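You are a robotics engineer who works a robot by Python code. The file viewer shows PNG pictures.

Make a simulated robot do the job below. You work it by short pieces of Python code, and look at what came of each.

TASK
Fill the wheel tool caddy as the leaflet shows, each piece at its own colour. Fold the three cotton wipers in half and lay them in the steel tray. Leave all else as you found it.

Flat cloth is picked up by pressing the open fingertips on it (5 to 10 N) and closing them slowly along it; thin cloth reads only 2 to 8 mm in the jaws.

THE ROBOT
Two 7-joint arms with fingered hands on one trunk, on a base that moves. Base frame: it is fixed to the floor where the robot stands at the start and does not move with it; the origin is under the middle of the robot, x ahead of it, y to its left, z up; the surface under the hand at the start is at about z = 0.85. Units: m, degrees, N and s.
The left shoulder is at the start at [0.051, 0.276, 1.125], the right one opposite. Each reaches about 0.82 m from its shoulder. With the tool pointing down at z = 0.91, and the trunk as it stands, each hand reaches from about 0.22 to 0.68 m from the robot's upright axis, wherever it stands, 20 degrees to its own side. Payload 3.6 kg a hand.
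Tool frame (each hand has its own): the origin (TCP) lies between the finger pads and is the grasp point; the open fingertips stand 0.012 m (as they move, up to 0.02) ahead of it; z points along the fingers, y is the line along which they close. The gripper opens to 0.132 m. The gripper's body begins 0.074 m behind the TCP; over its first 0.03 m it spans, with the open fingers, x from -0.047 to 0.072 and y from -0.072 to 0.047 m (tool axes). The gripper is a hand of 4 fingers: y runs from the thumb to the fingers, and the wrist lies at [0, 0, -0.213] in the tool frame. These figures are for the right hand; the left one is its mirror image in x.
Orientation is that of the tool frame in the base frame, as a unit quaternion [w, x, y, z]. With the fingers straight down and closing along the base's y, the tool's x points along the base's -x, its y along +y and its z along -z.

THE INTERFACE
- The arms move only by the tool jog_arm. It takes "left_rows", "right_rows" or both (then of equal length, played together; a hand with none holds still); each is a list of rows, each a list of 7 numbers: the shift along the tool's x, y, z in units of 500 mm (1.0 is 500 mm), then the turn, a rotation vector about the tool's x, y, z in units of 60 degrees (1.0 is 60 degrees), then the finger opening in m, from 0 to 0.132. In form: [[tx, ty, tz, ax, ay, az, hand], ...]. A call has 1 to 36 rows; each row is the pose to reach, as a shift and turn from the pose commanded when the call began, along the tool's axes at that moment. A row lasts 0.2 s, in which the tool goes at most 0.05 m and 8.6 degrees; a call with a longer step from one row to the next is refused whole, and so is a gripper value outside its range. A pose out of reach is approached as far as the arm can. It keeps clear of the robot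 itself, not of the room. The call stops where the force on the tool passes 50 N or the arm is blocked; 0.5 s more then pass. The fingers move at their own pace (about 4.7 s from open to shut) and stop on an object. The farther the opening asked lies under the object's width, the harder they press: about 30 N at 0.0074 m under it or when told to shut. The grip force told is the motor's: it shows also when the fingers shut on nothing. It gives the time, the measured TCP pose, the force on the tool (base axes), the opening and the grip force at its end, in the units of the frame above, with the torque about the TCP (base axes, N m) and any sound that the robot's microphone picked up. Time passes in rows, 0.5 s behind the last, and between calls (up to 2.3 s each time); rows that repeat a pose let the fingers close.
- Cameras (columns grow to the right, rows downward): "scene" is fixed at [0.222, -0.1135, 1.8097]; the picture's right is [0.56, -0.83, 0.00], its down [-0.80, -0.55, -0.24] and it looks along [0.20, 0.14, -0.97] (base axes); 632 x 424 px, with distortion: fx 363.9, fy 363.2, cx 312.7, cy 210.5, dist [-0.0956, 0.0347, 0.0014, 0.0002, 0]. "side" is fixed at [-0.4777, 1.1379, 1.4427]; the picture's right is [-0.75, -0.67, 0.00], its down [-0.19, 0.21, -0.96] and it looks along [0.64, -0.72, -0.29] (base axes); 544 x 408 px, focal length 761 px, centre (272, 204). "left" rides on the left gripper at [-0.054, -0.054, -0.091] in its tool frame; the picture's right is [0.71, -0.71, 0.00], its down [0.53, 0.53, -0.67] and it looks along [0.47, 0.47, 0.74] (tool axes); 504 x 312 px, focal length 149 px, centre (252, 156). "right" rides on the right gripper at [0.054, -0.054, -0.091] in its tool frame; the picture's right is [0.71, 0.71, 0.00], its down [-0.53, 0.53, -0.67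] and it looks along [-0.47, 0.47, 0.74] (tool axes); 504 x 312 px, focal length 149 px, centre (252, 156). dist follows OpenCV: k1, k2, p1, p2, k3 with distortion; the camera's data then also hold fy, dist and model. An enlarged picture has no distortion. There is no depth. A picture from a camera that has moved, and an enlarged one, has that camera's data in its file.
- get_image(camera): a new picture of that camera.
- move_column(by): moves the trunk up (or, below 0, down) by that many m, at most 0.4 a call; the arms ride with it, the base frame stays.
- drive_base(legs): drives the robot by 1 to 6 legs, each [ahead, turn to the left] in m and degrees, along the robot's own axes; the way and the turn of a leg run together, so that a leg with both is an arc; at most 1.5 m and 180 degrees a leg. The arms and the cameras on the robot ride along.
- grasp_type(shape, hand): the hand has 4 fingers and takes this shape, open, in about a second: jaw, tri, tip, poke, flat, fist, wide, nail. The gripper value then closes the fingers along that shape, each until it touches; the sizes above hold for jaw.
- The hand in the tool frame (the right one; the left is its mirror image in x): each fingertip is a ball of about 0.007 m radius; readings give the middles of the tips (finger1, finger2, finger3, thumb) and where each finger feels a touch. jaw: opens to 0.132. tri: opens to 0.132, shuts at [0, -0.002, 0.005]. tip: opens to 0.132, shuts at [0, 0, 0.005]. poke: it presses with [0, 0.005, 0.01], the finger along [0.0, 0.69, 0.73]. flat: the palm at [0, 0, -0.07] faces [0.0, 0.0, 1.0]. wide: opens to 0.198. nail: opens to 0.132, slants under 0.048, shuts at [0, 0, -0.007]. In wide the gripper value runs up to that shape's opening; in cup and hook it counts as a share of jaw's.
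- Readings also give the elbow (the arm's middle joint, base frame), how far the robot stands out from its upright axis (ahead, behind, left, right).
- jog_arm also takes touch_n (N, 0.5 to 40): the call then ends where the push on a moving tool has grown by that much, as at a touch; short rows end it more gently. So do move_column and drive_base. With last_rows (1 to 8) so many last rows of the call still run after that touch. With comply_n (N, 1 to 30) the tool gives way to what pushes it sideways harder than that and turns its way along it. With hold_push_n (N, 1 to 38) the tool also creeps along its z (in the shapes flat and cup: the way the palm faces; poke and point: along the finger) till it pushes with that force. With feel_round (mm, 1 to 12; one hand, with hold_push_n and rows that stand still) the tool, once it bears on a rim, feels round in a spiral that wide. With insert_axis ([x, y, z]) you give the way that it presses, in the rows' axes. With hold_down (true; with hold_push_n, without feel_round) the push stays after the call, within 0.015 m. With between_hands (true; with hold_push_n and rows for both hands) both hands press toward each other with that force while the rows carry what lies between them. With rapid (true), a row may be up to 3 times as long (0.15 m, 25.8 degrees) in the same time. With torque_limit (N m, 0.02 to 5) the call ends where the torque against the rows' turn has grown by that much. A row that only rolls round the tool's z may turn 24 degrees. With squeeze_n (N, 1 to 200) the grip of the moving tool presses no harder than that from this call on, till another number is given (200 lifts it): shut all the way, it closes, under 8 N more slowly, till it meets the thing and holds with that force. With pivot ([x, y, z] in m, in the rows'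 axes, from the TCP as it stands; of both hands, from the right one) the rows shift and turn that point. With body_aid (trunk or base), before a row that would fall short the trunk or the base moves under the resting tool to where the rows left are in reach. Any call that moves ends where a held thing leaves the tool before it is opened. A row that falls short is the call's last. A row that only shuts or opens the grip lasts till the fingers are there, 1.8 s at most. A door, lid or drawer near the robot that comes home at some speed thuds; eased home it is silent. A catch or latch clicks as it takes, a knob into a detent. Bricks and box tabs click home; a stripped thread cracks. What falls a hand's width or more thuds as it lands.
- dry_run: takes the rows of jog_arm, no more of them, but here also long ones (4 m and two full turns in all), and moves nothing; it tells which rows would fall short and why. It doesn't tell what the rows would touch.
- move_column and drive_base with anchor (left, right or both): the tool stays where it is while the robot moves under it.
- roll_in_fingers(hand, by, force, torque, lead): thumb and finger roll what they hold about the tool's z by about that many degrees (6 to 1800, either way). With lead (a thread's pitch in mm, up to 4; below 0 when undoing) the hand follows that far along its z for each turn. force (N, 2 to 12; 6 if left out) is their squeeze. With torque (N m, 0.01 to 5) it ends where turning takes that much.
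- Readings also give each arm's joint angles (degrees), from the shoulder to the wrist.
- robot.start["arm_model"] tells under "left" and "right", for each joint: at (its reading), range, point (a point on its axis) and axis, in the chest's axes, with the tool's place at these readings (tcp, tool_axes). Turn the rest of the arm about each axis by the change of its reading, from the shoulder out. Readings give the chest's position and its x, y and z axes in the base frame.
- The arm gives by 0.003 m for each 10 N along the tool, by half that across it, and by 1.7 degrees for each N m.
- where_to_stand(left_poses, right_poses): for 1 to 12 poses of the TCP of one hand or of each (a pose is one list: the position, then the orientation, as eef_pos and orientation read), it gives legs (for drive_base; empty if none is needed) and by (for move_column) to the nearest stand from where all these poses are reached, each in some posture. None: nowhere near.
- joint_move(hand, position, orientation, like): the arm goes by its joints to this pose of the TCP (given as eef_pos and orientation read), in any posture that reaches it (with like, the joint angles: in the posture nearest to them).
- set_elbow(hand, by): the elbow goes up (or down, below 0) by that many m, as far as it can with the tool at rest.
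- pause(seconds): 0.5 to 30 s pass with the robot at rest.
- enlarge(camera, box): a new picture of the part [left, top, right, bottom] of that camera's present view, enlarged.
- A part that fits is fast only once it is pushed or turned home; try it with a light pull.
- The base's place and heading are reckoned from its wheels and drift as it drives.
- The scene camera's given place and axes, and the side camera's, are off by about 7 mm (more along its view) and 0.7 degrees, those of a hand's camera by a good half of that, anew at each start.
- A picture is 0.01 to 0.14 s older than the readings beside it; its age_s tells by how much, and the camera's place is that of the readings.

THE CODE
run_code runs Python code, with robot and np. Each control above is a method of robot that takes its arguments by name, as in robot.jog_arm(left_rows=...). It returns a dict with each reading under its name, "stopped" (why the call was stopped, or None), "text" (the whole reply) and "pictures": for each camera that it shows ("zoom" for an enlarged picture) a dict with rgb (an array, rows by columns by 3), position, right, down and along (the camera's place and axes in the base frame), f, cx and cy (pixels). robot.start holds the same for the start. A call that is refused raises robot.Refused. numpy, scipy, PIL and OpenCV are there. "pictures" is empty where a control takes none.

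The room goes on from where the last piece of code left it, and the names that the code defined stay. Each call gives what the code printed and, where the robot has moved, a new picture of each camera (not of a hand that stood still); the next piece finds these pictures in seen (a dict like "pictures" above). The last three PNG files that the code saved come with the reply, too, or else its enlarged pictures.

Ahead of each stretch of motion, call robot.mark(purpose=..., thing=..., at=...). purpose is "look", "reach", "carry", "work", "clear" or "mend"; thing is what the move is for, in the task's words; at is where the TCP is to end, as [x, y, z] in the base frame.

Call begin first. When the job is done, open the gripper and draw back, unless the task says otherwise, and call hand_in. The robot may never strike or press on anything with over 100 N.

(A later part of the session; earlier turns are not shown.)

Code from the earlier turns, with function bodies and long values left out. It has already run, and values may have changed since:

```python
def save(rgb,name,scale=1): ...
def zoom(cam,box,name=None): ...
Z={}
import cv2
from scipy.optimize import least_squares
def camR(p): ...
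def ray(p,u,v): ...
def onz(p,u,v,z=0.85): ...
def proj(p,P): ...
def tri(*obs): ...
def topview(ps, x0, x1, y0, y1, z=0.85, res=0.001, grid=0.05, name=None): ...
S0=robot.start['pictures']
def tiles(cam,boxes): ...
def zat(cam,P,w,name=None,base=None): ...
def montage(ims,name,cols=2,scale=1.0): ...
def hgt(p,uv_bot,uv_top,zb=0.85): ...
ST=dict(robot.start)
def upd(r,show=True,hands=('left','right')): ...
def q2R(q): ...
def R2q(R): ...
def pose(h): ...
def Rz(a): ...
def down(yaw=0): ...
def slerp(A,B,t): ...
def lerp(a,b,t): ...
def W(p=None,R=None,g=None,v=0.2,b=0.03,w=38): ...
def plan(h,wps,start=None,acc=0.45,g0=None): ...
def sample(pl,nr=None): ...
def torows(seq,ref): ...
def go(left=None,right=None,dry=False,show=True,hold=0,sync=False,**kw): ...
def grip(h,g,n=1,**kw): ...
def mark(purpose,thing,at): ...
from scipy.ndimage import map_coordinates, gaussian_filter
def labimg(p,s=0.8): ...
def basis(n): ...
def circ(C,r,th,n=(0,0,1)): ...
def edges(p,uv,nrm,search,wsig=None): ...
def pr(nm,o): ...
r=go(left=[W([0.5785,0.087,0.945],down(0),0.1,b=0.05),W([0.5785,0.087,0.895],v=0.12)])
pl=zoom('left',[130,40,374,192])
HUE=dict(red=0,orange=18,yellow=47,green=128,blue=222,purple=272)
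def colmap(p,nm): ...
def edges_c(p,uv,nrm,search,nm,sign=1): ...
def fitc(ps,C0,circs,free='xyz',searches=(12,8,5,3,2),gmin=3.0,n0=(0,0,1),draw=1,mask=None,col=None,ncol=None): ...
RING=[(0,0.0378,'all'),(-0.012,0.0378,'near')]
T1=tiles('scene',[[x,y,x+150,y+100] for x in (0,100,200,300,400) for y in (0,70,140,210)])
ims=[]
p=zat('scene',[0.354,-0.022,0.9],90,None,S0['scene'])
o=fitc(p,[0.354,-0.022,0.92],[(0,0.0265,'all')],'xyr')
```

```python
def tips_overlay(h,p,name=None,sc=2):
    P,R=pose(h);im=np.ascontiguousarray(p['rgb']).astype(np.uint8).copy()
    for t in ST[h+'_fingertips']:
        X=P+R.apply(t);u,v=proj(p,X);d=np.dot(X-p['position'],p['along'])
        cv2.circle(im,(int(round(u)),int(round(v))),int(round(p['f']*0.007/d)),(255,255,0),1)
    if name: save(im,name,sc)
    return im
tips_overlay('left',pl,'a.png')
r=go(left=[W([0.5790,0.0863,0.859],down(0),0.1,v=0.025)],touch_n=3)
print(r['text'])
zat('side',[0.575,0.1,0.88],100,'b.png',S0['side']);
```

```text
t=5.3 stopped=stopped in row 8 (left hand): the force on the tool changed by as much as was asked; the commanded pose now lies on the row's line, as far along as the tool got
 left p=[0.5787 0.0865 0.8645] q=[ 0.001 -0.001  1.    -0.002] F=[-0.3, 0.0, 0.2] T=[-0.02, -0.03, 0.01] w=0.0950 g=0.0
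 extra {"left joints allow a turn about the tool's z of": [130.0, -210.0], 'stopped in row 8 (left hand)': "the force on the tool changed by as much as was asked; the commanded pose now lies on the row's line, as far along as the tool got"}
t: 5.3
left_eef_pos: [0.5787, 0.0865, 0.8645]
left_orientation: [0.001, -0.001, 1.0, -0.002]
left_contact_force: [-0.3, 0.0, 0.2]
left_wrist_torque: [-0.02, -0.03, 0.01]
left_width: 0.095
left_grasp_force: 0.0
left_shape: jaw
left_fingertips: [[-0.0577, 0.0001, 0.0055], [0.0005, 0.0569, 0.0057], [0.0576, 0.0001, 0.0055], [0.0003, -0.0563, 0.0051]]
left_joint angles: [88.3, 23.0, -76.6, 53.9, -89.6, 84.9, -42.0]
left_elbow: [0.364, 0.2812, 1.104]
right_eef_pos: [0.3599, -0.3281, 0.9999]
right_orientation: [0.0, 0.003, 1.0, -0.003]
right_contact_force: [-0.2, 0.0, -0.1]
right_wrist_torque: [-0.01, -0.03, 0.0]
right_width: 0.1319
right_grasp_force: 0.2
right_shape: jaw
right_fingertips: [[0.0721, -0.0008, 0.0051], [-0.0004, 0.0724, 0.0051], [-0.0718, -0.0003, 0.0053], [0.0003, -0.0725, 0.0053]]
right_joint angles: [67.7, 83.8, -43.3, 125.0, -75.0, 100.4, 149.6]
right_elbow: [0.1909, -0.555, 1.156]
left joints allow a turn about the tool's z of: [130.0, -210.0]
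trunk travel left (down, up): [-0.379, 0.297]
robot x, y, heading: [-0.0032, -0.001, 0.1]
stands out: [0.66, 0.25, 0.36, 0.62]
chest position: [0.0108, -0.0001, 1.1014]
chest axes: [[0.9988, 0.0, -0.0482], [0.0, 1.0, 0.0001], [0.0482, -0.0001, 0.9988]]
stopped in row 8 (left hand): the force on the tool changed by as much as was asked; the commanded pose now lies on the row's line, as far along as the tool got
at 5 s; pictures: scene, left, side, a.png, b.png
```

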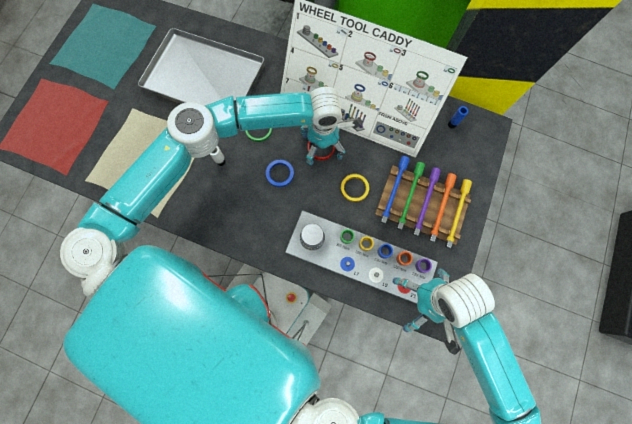

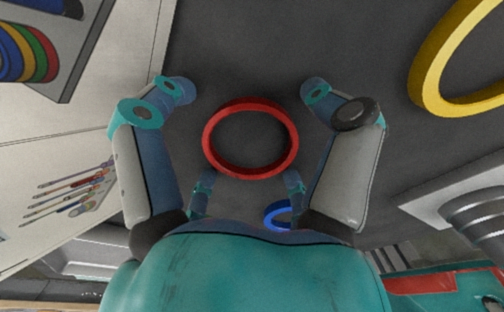

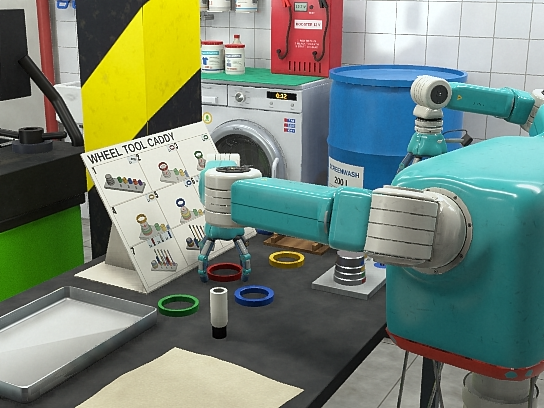

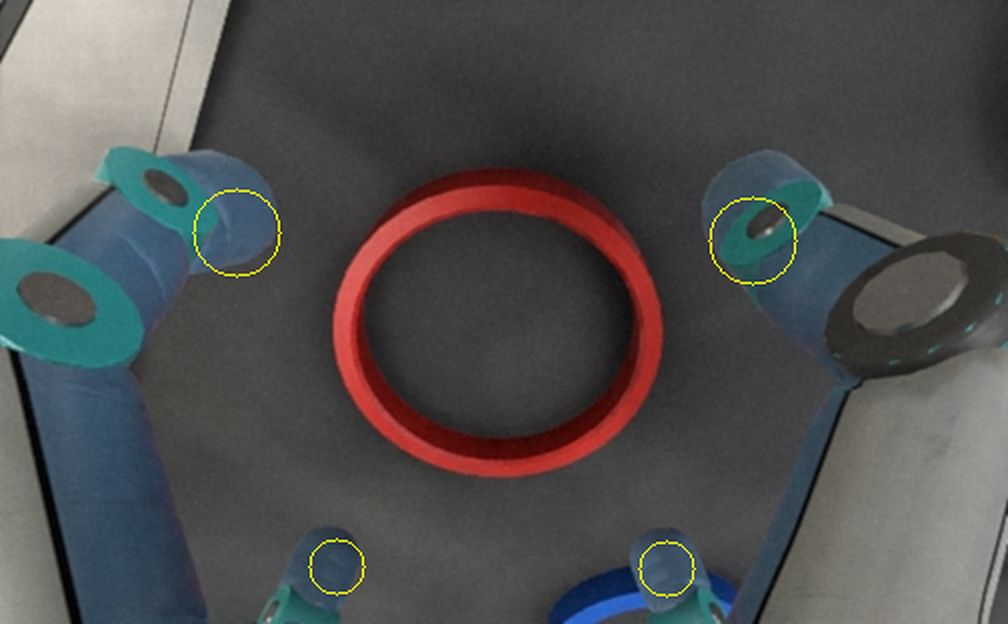

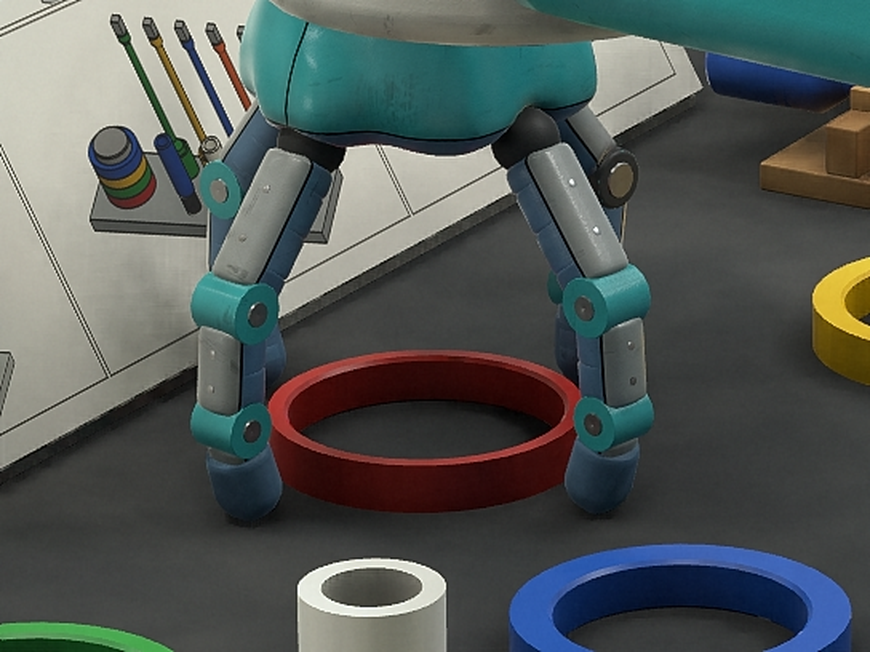

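```python
r=grip('left',0.06,1,squeeze_n=15)
print(r['left_fingertips'])
def inhand(h,C):
    P,R=pose(h);return R.inv().apply(np.array(C)-P)
pl=zoom('left',[150,60,354,186])
o=fitc(pl,[0.5791,0.0863,0.8631],RING,'xyz',searches=(25,15,8,4,3,2),col='red');pr('red',o);print(inhand('left',o['C']))
save(pl['_ov'],'a.png',2)
zat('side',[0.575,0.1,0.88],100,'b.png',S0['side']);
```

```text
t=6.8 stopped=None
 left p=[0.5787 0.0865 0.865 ] q=[ 0.    -0.001  1.    -0.003] F=[-0.7, 0.1, 0.3] T=[-0.04, 0.06, 0.01] w=0.0707 g=14.9
 extra {'left_mean force': [-0.39, 0.15, 0.89], 'left_touch': [[-0.0366, -0.0006, 0.005], [0.0007, 0.0332, 0.0046], [0.0397, -0.0001, 0.0058], [-0.0005, -0.0397, 0.0049]], 'right_mean force': [0.01, 0.0, 0.02], "left joints allow a turn about the tool's z of": [130.0, -210.0]}
[[-0.0392, 0.0, 0.0058], [0.0001, 0.038, 0.0057], [0.0421, -0.0005, 0.0045], [0.001, -0.0442, 0.0057]]
red [0.581  0.0819 0.8629] dr 0.0000 n [0. 0. 1.] 127 / 140 0.27
[-0.0023 -0.0046  0.0021]
at 7 s; pictures: scene, left, side, a.png, b.png
```

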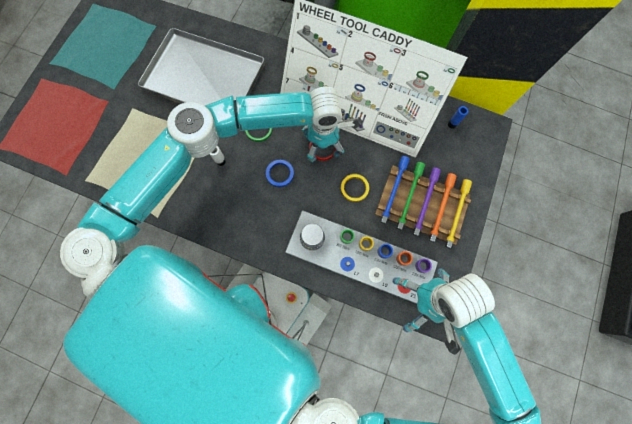

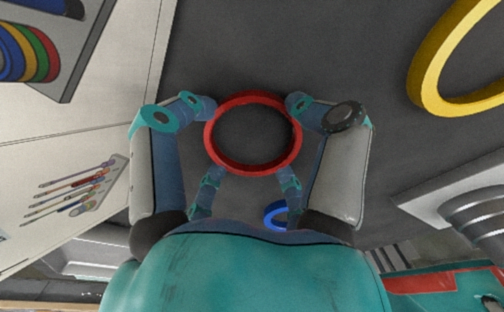

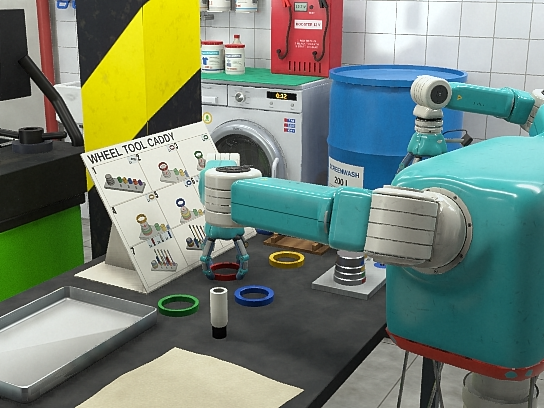

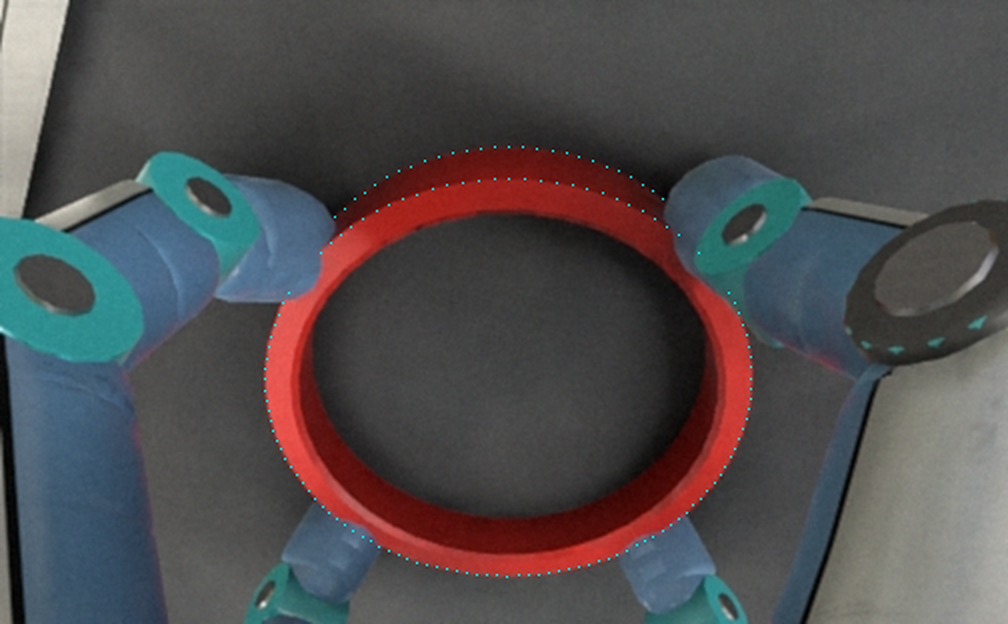

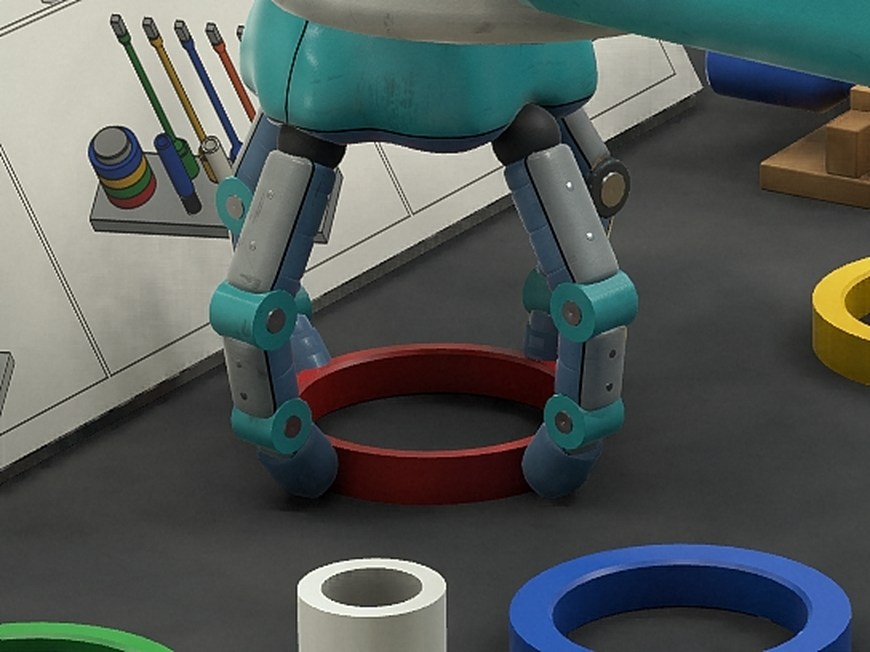

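```python
mark('carry','red ring',[0.3472,-0.035,0.877])
r=go(left=[W([0.5787,0.0865,0.915],down(0),v=0.12,b=0.03),W([0.40,-0.008,0.965],b=0.05),W([0.3472,-0.035,0.945],v=0.12)])
def ring_post(nm,ih=(-0.0023,-0.0046,0.0021),post=(0.3495,-0.0396,0.921)):
    P,R=pose('left')
    pl=zoom('left',[170,65,334,167+10])
    o=fitc(pl,P+R.apply(ih),RING,'xyzt',searches=(25,15,8,4,3,2),col=nm);pr(nm,o);print('in hand',inhand('left',o['C']))
    return pl,o
pl,o=ring_post('red')
save(pl['_ov'],'a.png',2)
zat('side',[0.354,-0.022,0.91],100,'b.png',S0['side']);
```

```text
t=9.5 stopped=None
 left p=[ 0.347  -0.0348  0.9432] q=[0.001 0.    1.    0.003] F=[-0.1, 0.1, 0.2] T=[-0.02, -0.01, 0.0] w=0.0706 g=15.0
 extra {'left_touch': [[-0.0361, 0.0005, 0.0047], [0.0003, 0.0348, 0.0051], [0.0388, -0.0001, 0.0047], [-0.0002, -0.0398, 0.0054]], "left joints allow a turn about the tool's z of": [180.0, -210.0]}
red [ 0.349  -0.0388  0.9412] dr 0.0000 n [ 0.0044 -0.0003  1.    ] 120 / 134 0.16
in hand [-0.002 -0.004  0.002]
at 9 s; pictures: scene, left, side, a.png, b.png
```

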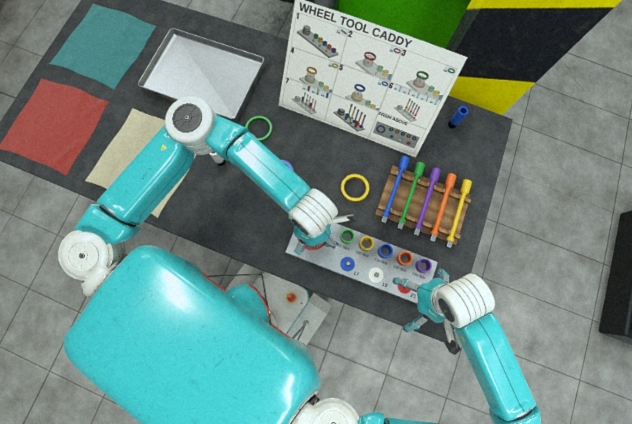

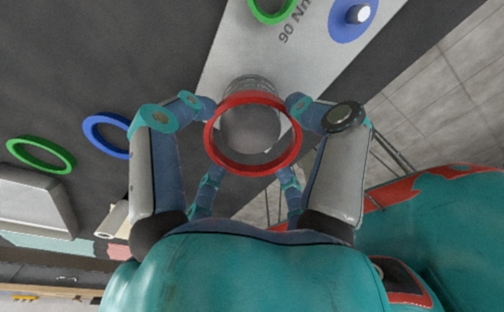

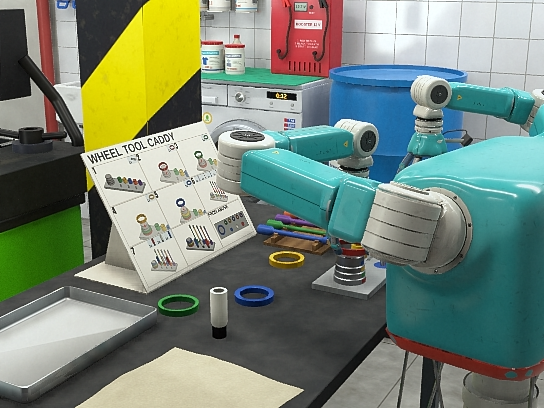

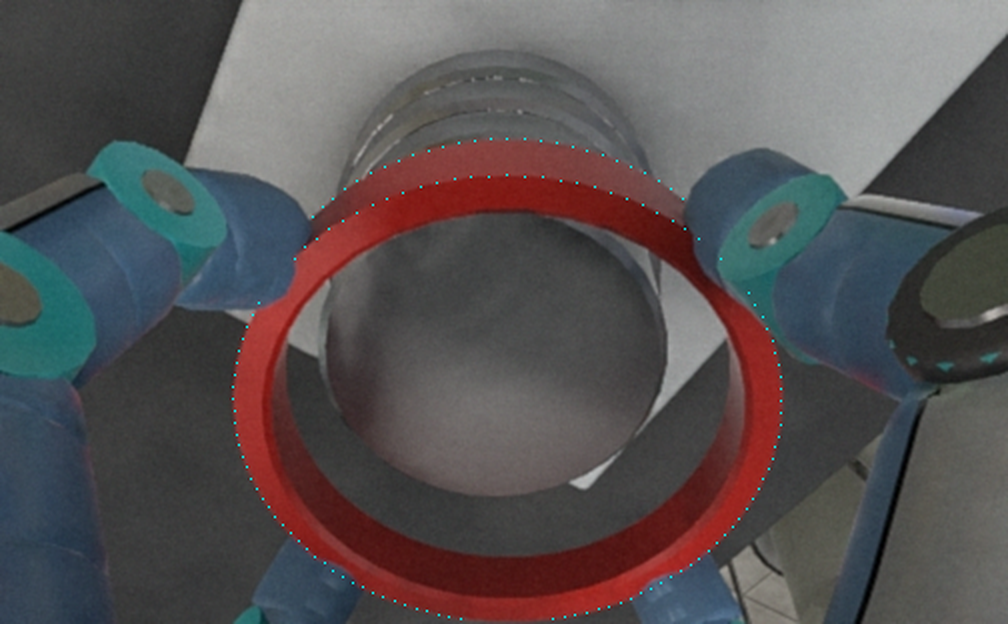

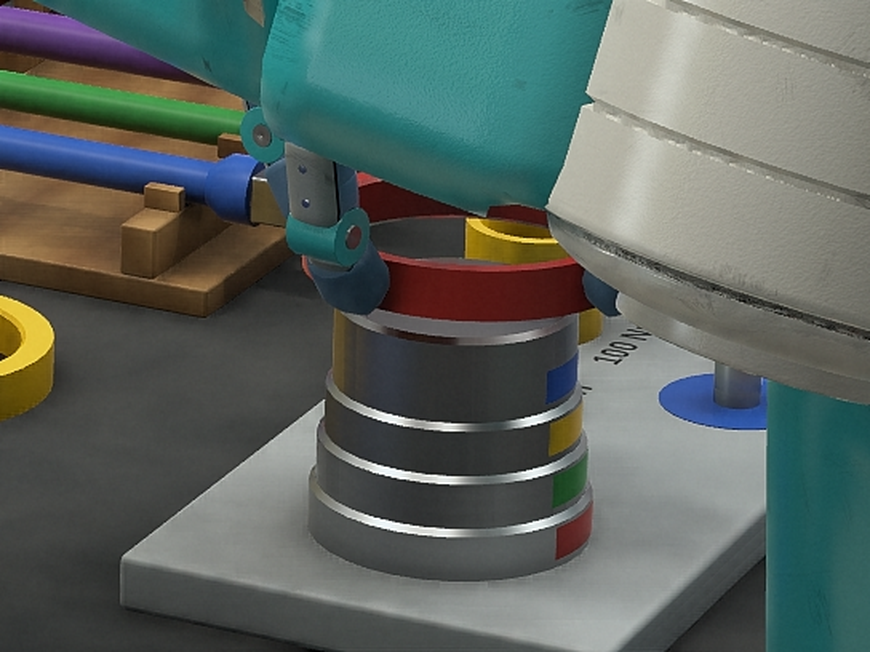

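```python
def notcol(nm):
    def f(p,e):
        m=cv2.dilate(colmap(p,nm),np.ones((9,9)))
        return map_coordinates(m,[e[:,1],e[:,0]],order=0,mode='nearest')<15
    return f
POST=[(0,0.0268,'far'),(-0.058,0.0329,'near')]
o2=fitc(pl,[0.3505,-0.0385,0.921],POST,'xyz',searches=(10,6,4,3,2),mask=notcol('red'),gmin=2);pr('post',o2)
o3=fitc(pl,[0.3505,-0.0385,0.921],POST,'xy',searches=(10,6,4,3,2),mask=notcol('red'),gmin=2,draw=0);pr('post',o3)
save(pl['_ov'],'a.png',2)
p=zat('left',[0.45,0.137,0.86],140);o4=fitc(p,[0.4495,0.137,0.863],RING,'xy',searches=(15,8,4,3,2),col='blue');pr('blue',o4)
p=zat('left',[0.525,0.27,0.86],100);o4=fitc(p,[0.525,0.267,0.863],RING,'xy',searches=(30,15,8,4,3,2),col='green');pr('green',o4)
save(p['_ov'],'b.png',2)
```

```text
post [ 0.3498 -0.0368  0.9202] dr 0.0000 n [0. 0. 1.] 85 / 97 0.17
post [ 0.3499 -0.0369  0.921 ] dr 0.0000 n [0. 0. 1.] 71 / 97 0.65
blue [0.4488 0.1353 0.863 ] dr 0.0000 n [0. 0. 1.] 93 / 115 0.63
green [0.5228 0.2602 0.863 ] dr 0.0000 n [0. 0. 1.] 94 / 169 0.79
at 9 s; pictures: a.png, b.png
```

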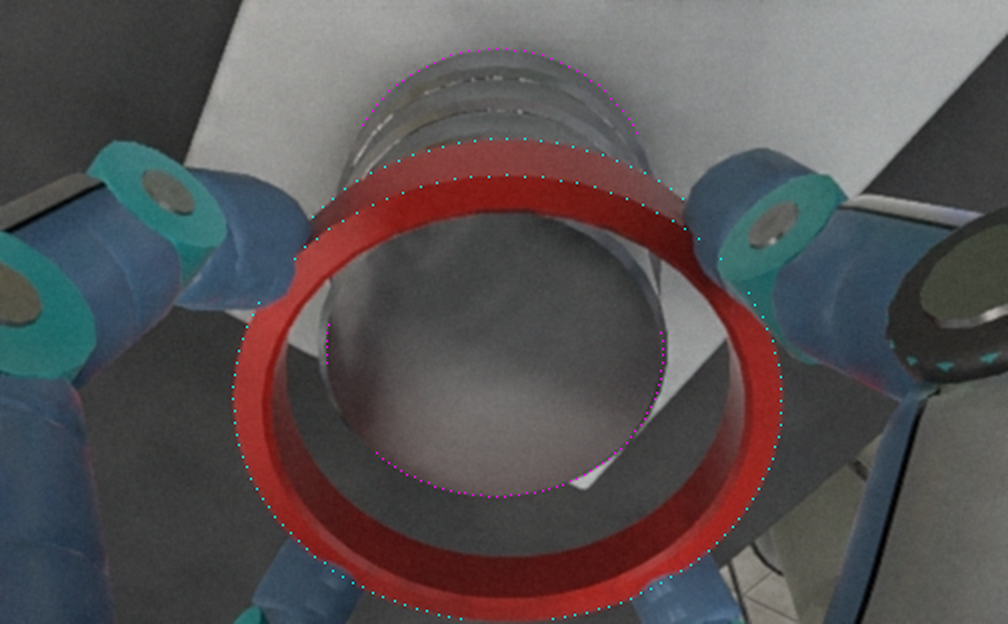

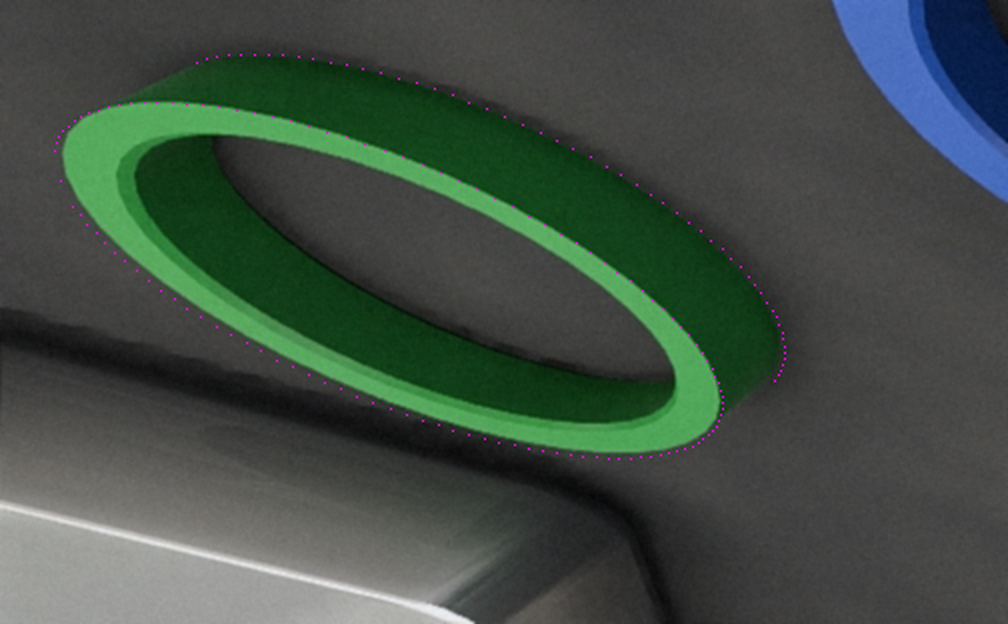

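```python
P,R=pose('left');d=o2['C']-o['C'];xy=P[:2]+d[:2];print(xy)
r=go(left=[W([*xy,0.931],down(0),v=0.025,b=0.003),W([*xy,0.874],v=0.025)],touch_n=6,comply_n=3)
pl,o=ring_post('red');save(pl['_ov'],'a.png',2)
zat('side',[0.354,-0.022,0.89],100,'b.png',S0['side']);
```

```text
[ 0.3478 -0.0328]
t=12.8 stopped=stopped in row 14 (left hand): the force on the tool changed by as much as was asked; the commanded pose now lies on the row's line, as far along as the tool got
 left p=[ 0.3475 -0.0328  0.879 ] q=[0.002 0.    1.    0.001] F=[1.9, -0.9, 1.3] T=[-0.07, -0.02, -0.01] w=0.0706 g=15.2
 extra {'left_touch': [[-0.036, 0.0002, 0.0045], [-0.0002, 0.0353, 0.0048], [0.0392, -0.0006, 0.005], [0.0005, -0.0397, 0.0051]], "left joints allow a turn about the tool's z of": [180.0, -160.0], 'stopped in row 14 (left hand)': "the force on the tool changed by as much as was asked; the commanded pose now lies on the row's line, as far along as the tool got"}
red [ 0.3496 -0.0371  0.8769] dr 0.0000 n [0.0062 0.0036 1.    ] 85 / 91 0.14
in hand [-0.0021 -0.0043  0.0021]
at 13 s; pictures: scene, left, side, a.png, b.png
```

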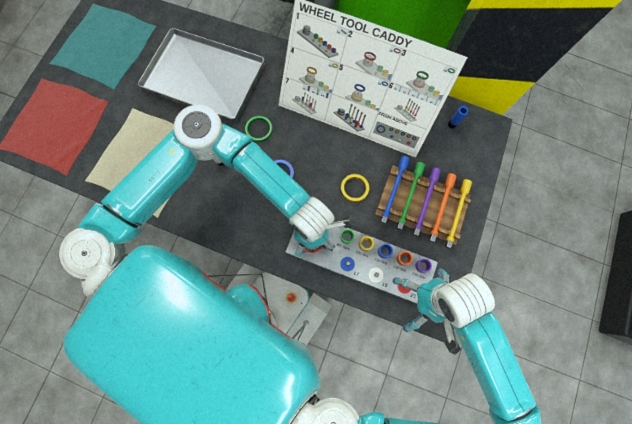

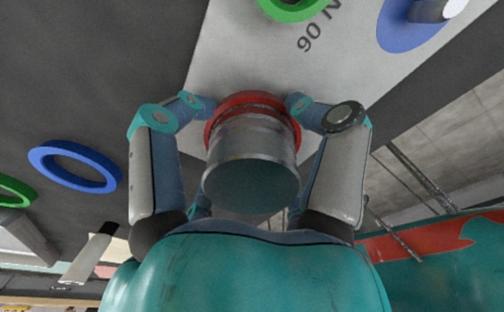

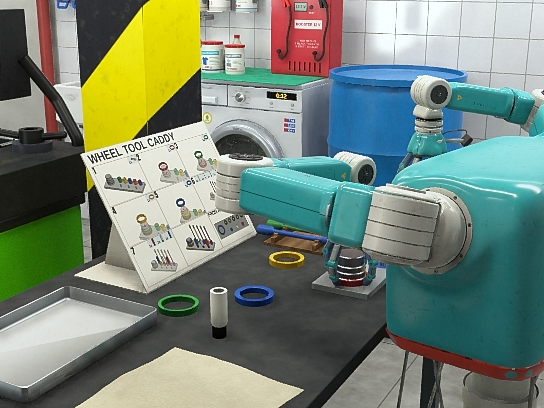

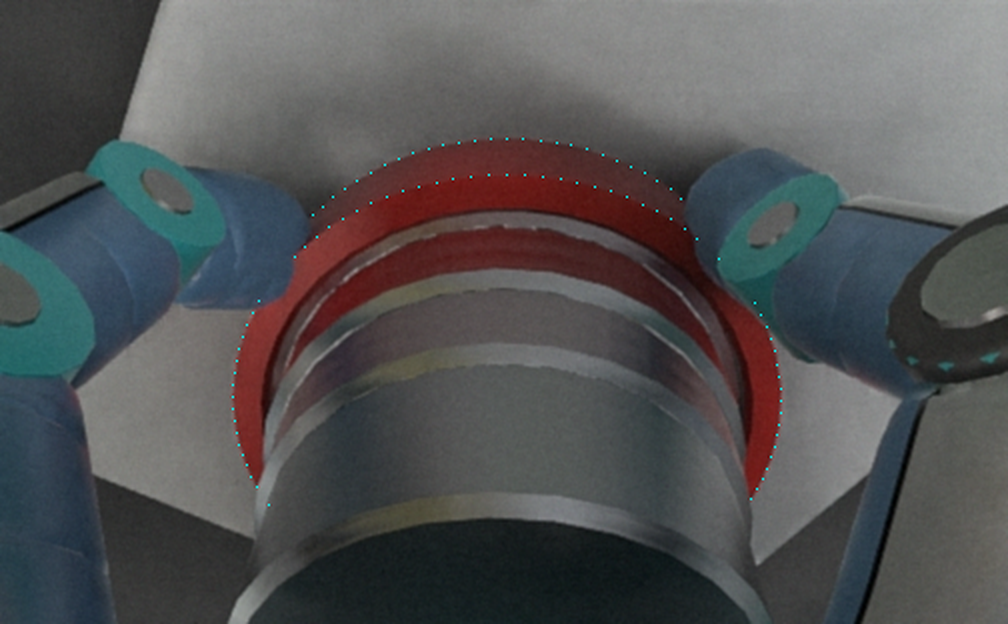

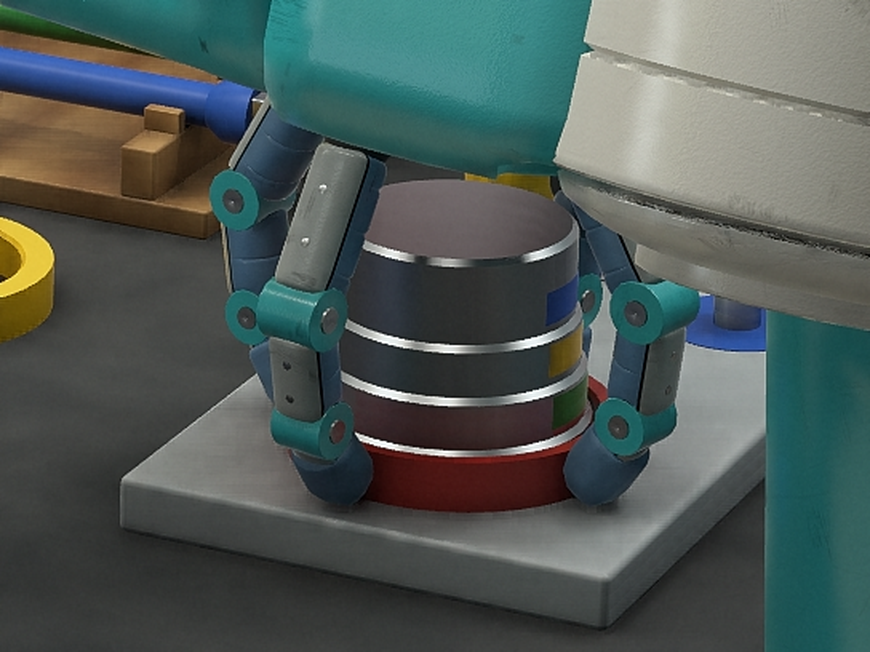

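```python
POSTXY=np.array([0.3497,-0.0369])
mark('clear','red ring',[0.3475,-0.0328,0.95])
grip('left',0.099)
mark('reach','green ring',[0.522,0.267,0.8655])
P,R=pose('left')
r=go(left=[W([P[0],P[1],0.965],v=0.15,b=0.028),W([0.522,0.267,0.95],down(-25),b=0.05),W([0.522,0.267,0.895],v=0.12)])
def see_ring(nm,C):
    pl=zoom('left',[150,55,354,181])
    o=fitc(pl,C,RING,'xyz',searches=(25,15,8,4,3,2),col=nm);pr(nm,o);print('in hand',inhand('left',o['C']))
    save(pl['_ov'],'a.png',1.5);return o
o=see_ring('green',[0.525,0.264,0.863])
zat('side',[0.354,-0.022,0.89],100,'b.png',S0['side']);
```

```text
t=14.6 stopped=None
 left p=[ 0.3478 -0.0329  0.8787] q=[0.    0.    1.    0.002] F=[-0.1, 0.1, 0.2] T=[-0.03, -0.02, 0.0] w=0.1010 g=0.0
 extra {'left_mean force': [0.4, -0.32, 1.28], 'right_mean force': [0.01, -0.11, 0.08], "left joints allow a turn about the tool's z of": [180.0, -160.0]}
t=18.0 stopped=None
 left p=[0.5212 0.267  0.8951] q=[ 0.001  0.216  0.976 -0.003] F=[-0.1, 0.0, 0.0] T=[-0.01, -0.01, 0.0] w=0.1003 g=0.1
 extra {"left joints allow a turn about the tool's z of": [100.0, -240.0]}
green [0.5261 0.2632 0.8633] dr 0.0000 n [0. 0. 1.] 154 / 156 0.16
in hand [-0.0059 -0.0012  0.0318]
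at 18 s; pictures: scene, left, side, a.png, b.png
```

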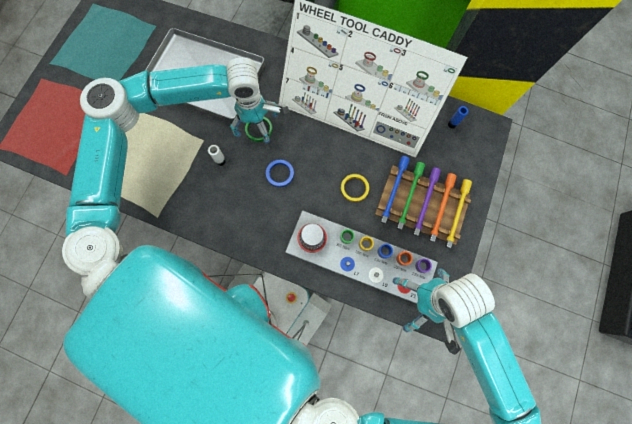

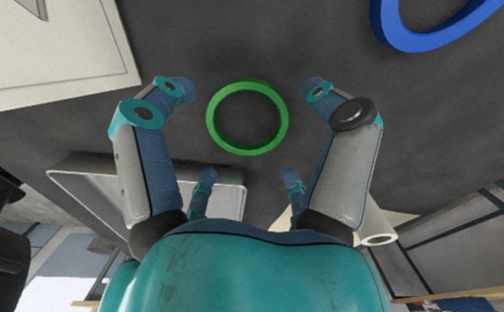

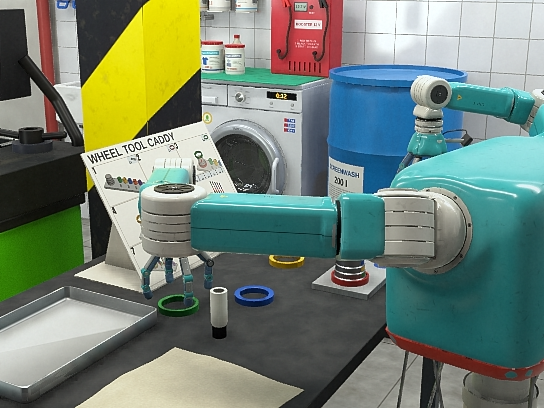

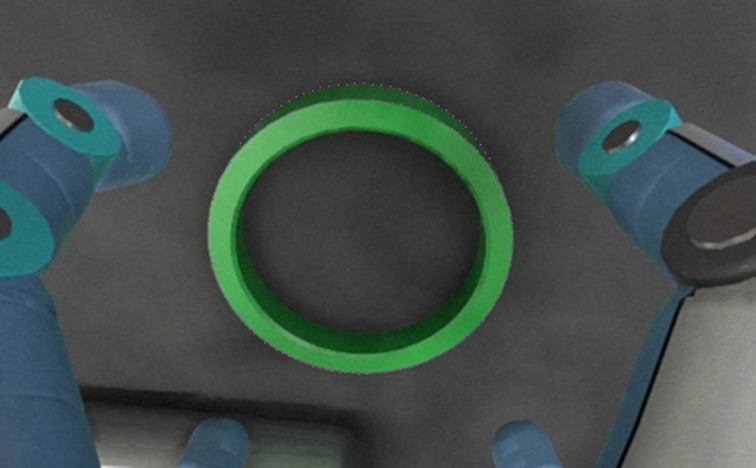

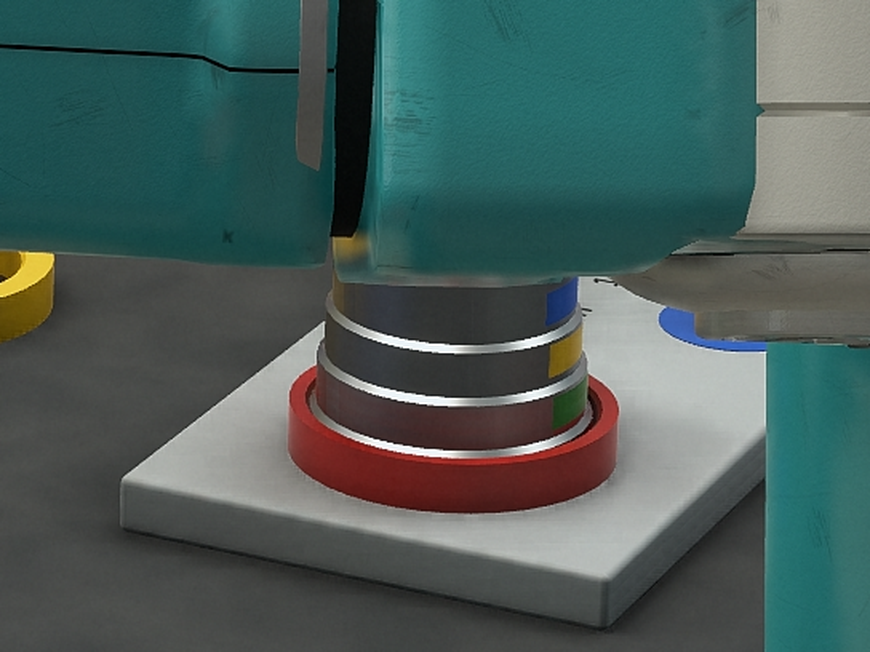

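```python
IH0=np.array([-0.003,-0.003,0.0021])
def pick_ring(nm,C,yaw):
    R=down(yaw);t=np.array(C)-R.apply(IH0);t[2]=C[2]+0.0025
    go(left=[W(t,R,v=0.06)])
    return close_ring(nm)
def close_ring(nm):
    r=grip('left',0.06,1,squeeze_n=15)
    P,R=pose('left');pl=zoom('left',[165,70,339,178])
    o=fitc(pl,P+R.apply(IH0),RING,'xyzt',searches=(25,15,8,4,3,2),col=nm);pr(nm,o);ih=inhand('left',o['C']);print('in hand',ih,r['left_fingertips'])
    return ih,len(r.get('left_touch',[]))
def carry_ring(nm,ih,zend):
    P,R=pose('left');t=np.array([*POSTXY,0])-down(0).apply(ih)*[1,1,0]
    mark('carry',nm+' ring',[t[0],t[1],zend])
    d=P[:2]-t[:2];d/=np.linalg.norm(d)
    go(left=[W([P[0],P[1],0.915],v=0.12,b=0.03),W([*(t[:2]+0.06*d),0.965],down(0),b=0.05),W([t[0],t[1],0.944],v=0.12)])
    pl,o=ring_post(nm,ih)
    o2=fitc(pl,[*POSTXY,0.9203],[(0,0.0268,'far')],'xy',searches=(10,6,4,3,2),mask=notcol(nm),gmin=2);pr('post',o2)
    save(pl['_ov'],'a.png',2);return o,o2
ih,nt=pick_ring('green',o['C'],-25)
if nt>=3 and ST['left_width']>0.066: o,o2=carry_ring('green',ih,0.891)
```

```text
t=18.9 stopped=None
 left p=[0.5256 0.268  0.8658] q=[0.    0.216 0.976 0.004] F=[-0.1, 0.1, 0.2] T=[-0.02, -0.01, 0.01] w=0.1003 g=0.2
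 extra {"left joints allow a turn about the tool's z of": [100.0, -240.0]}
t=20.3 stopped=None
 left p=[0.5254 0.2676 0.8662] q=[0.001 0.216 0.976 0.003] F=[0.2, 0.1, 0.3] T=[-0.03, 0.03, 0.02] w=0.0706 g=14.7
 extra {'left_mean force': [-0.14, 0.13, 0.33], 'left_touch': [[-0.0369, -0.0002, 0.0043], [-0.0005, 0.0349, 0.0056], [0.037, -0.0004, 0.0056], [0.0006, -0.0398, 0.0052]], 'right_mean force': [0.02, 0.02, -0.01], "left joints allow a turn about the tool's z of": [100.0, -240.0]}
green [0.5271 0.2625 0.864 ] dr 0.0000 n [0.003  0.0024 1.    ] 128 / 136 0.11
in hand [-0.0036 -0.0039  0.0021] [[-0.0412, -0.0001, 0.0046], [-0.0002, 0.0388, 0.0046], [0.0406, -0.0004, 0.0049], [-0.0002, -0.0438, 0.0046]]
t=23.6 stopped=None
 left p=[ 0.3457 -0.0332  0.9447] q=[-0.001  0.002  1.    -0.002] F=[0.0, 0.2, -0.3] T=[-0.03, 0.01, 0.0] w=0.0706 g=15.1
 extra {'left_touch': [[-0.0374, -0.0002, 0.0046], [-0.0007, 0.035, 0.0047], [0.0374, -0.0001, 0.0048], [0.0002, -0.0403, 0.0054]], "left joints allow a turn about the tool's z of": [180.0, -160.0]}
green [ 0.3488 -0.0369  0.9424] dr 0.0000 n [0.0041 0.0144 0.9999] 129 / 140 0.13
in hand [-0.0031 -0.0037  0.0023]
post [ 0.3498 -0.0373  0.9203] dr 0.0000 n [0. 0. 1.] 63 / 72 0.27
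at 24 s; pictures: scene, left, side, a.png
```

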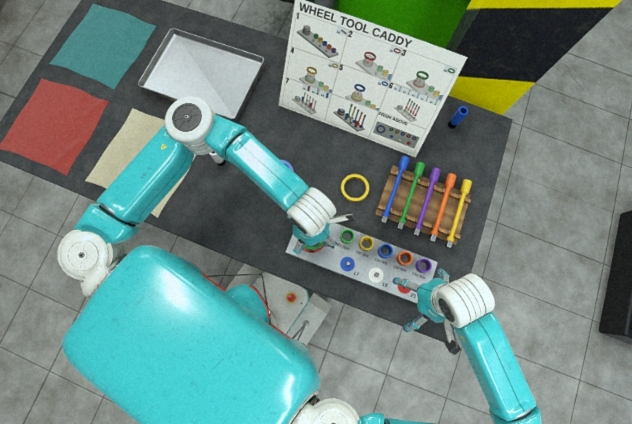

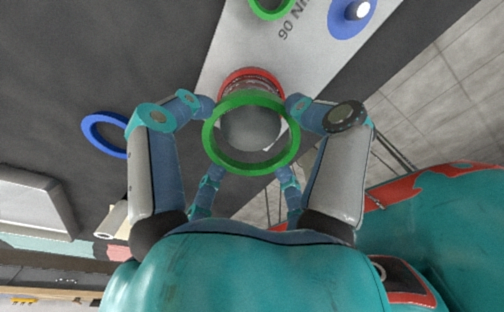

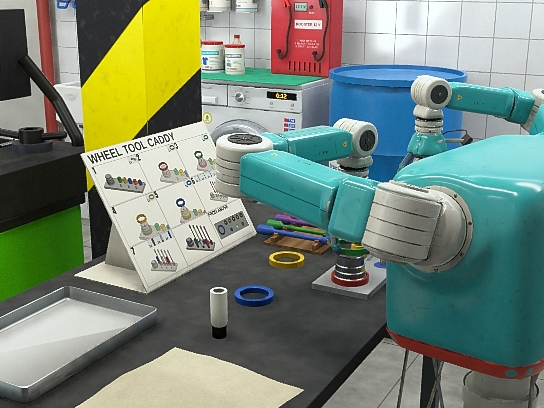

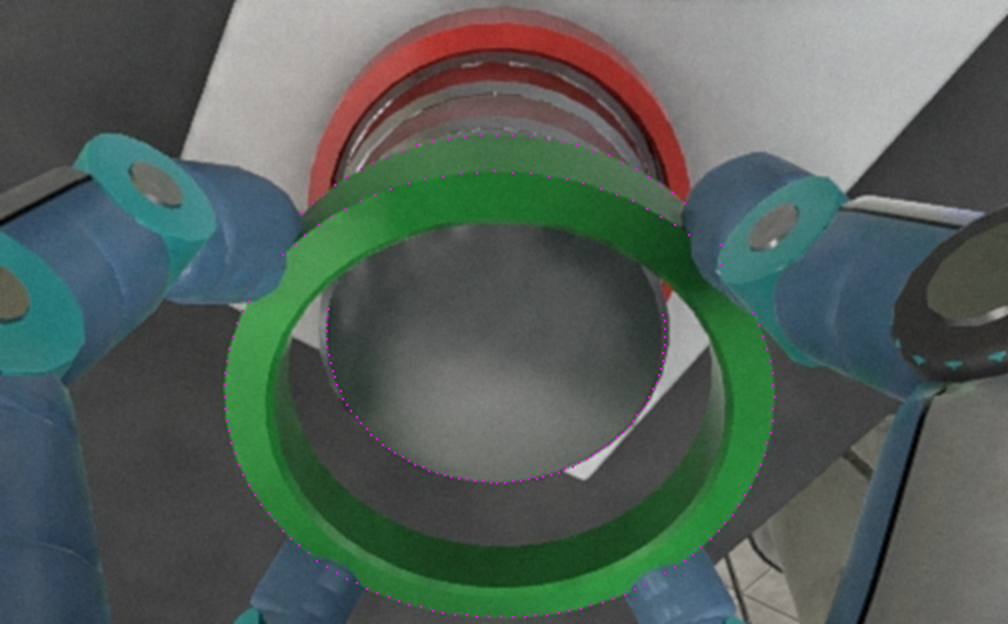

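```python
def seat_ring(nm,o,o2,zend):
    P,R=pose('left');d=o2['C']-o['C'];xy=P[:2]+d[:2]
    r=go(left=[W([*xy,0.936],down(0),v=0.025,b=0.003),W([*xy,zend-0.004],v=0.025)],touch_n=6,comply_n=3)
    pl,o=ring_post(nm,inhand_last);save(pl['_ov'],'a.png',1.5)
    zat('side',[0.354,-0.022,0.89],100,'b.png',S0['side']);return r
inhand_last=ih
r=seat_ring('green',o,o2,0.891)
```

```text
t=26.6 stopped=stopped in row 12 (left hand): the force on the tool changed by as much as was asked; the commanded pose now lies on the row's line, as far along as the tool got
 left p=[ 0.3466 -0.0335  0.8911] q=[ 0.001 -0.002  1.    -0.001] F=[1.9, -0.6, 2.1] T=[0.03, 0.0, 0.02] w=0.0706 g=14.7
 extra {'left_touch': [[-0.0373, 0.0, 0.0044], [-0.0005, 0.0352, 0.0047], [0.0366, -0.0004, 0.0049], [0.0005, -0.0397, 0.0042]], "left joints allow a turn about the tool's z of": [180.0, -160.0], 'stopped in row 12 (left hand)': "the force on the tool changed by as much as was asked; the commanded pose now lies on the row's line, as far along as the tool got"}
green [ 0.3499 -0.0371  0.8889] dr 0.0000 n [0.0023 0.0101 0.9999] 93 / 95 0.13
in hand [-0.0032 -0.0036  0.0023]
at 27 s; pictures: scene, left, side, a.png, b.png
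```

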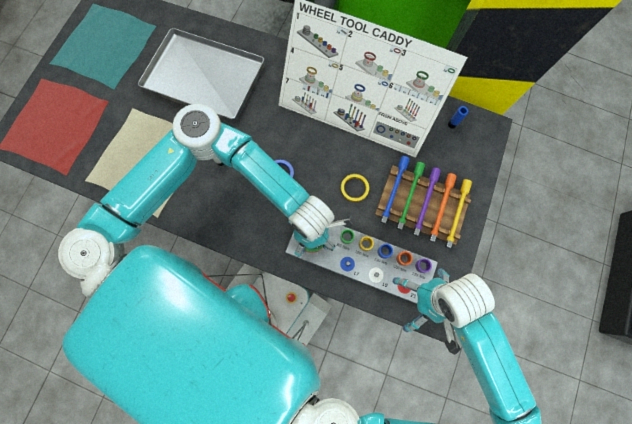

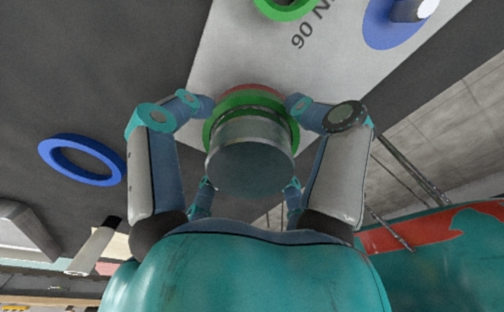

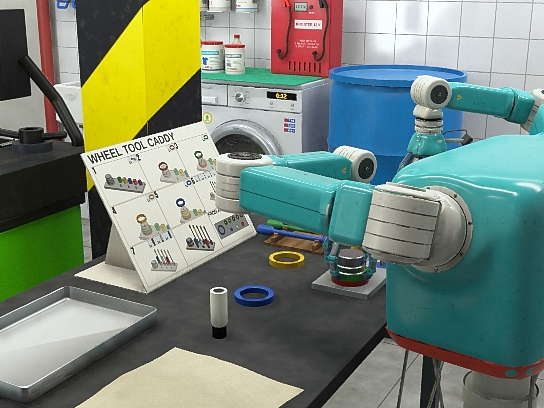

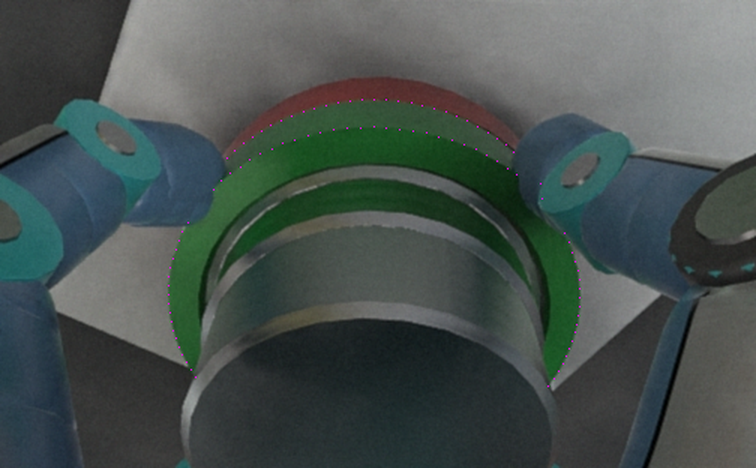

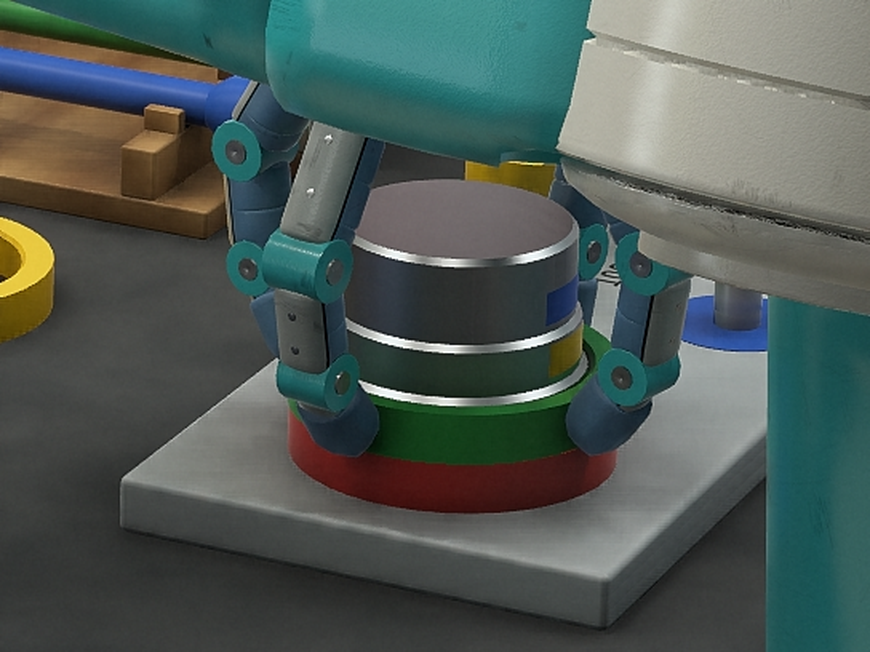

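```python
def next_ring(prev,nm,C,yaw):
    P,R=pose('left')
    mark('clear',prev+' ring',[P[0],P[1],0.96])
    grip('left',0.099)
    R=down(yaw);t=np.array(C)-R.apply(IH0);t[2]=C[2]+0.0028
    mark('reach',nm+' ring',t)
    go(left=[W([P[0],P[1],0.965],v=0.15,b=0.028),W([t[0],t[1],0.95],R,b=0.05),W([t[0],t[1],0.89],v=0.12,b=0.0),W(t,v=0.06)])
    return see_ring(nm,C)
o=next_ring('green','yellow',[0.5315,-0.0545,0.863],-15)
e=inhand('left',o['C'])-IH0
if np.all(abs(e[:2])<0.004) and abs(e[2])<0.002:
    ih,nt=close_ring('yellow')
    if nt>=3 and ST['left_width']>0.066: o,o2=carry_ring('yellow',ih,0.903)
```

```text
t=28.1 stopped=None
 left p=[ 0.3466 -0.0332  0.891 ] q=[ 0.    -0.002  1.    -0.001] F=[-0.1, 0.1, -0.1] T=[-0.03, -0.01, 0.01] w=0.0940 g=0.0
 extra {'left_mean force': [0.45, -0.15, 0.72], 'right_mean force': [-0.09, -0.03, -0.15], "left joints allow a turn about the tool's z of": [180.0, -160.0]}
t=31.2 stopped=None
 left p=[ 0.5295 -0.0511  0.8655] q=[ 0.     0.128  0.992 -0.002] F=[0.0, -0.2, 0.3] T=[0.02, 0.0, 0.0] w=0.0940 g=0.0
 extra {"left joints allow a turn about the tool's z of": [120.0, -220.0]}
yellow [ 0.53   -0.057   0.8625] dr 0.0000 n [0. 0. 1.] 156 / 156 0.24
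in hand [-0.002  -0.0056  0.003 ]
t=32.5 stopped=None
 left p=[ 0.5294 -0.0512  0.8654] q=[ 0.     0.128  0.992 -0.002] F=[-0.2, -0.2, 0.1] T=[0.02, -0.02, 0.0] w=0.0691 g=15.0
 extra {'left_mean force': [-0.11, 0.03, 0.27], 'left_touch': [[-0.0374, -0.0005, 0.0052], [-0.0005, 0.0374, 0.0051], [0.0378, -0.0003, 0.0047], [-0.0004, -0.0375, 0.0058]], 'right_mean force': [-0.07, -0.14, -0.07], "left joints allow a turn about the tool's z of": [120.0, -220.0]}
yellow [ 0.532  -0.0536  0.863 ] dr 0.0000 n [0.0061 0.0067 1.    ] 126 / 141 0.12
in hand [-0.0031 -0.0017  0.0024] [[-0.0405, 0.0005, 0.0058], [0.0001, 0.041, 0.0048], [0.0423, -0.0003, 0.005], [-0.0002, -0.0412, 0.0054]]
t=35.0 stopped=None
 left p=[ 0.3463 -0.0338  0.9441] q=[-0.001  0.002  1.     0.003] F=[-0.1, 0.2, -0.4] T=[-0.05, -0.01, 0.02] w=0.0691 g=14.8
 extra {'left_touch': [[-0.0366, -0.0002, 0.0047], [0.0003, 0.0365, 0.0045], [0.0378, 0.0002, 0.0044], [0.0007, -0.0377, 0.0051]], "left joints allow a turn about the tool's z of": [180.0, -160.0]}
yellow [ 0.3491 -0.0352  0.9418] dr 0.0000 n [0.0065 0.0009 1.    ] 114 / 131 0.15
in hand [-0.0028 -0.0014  0.0023]
post [ 0.349  -0.0377  0.9203] dr 0.0000 n [0. 0. 1.] 22 / 36 0.84
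at 35 s; pictures: scene, left, side, a.png
```

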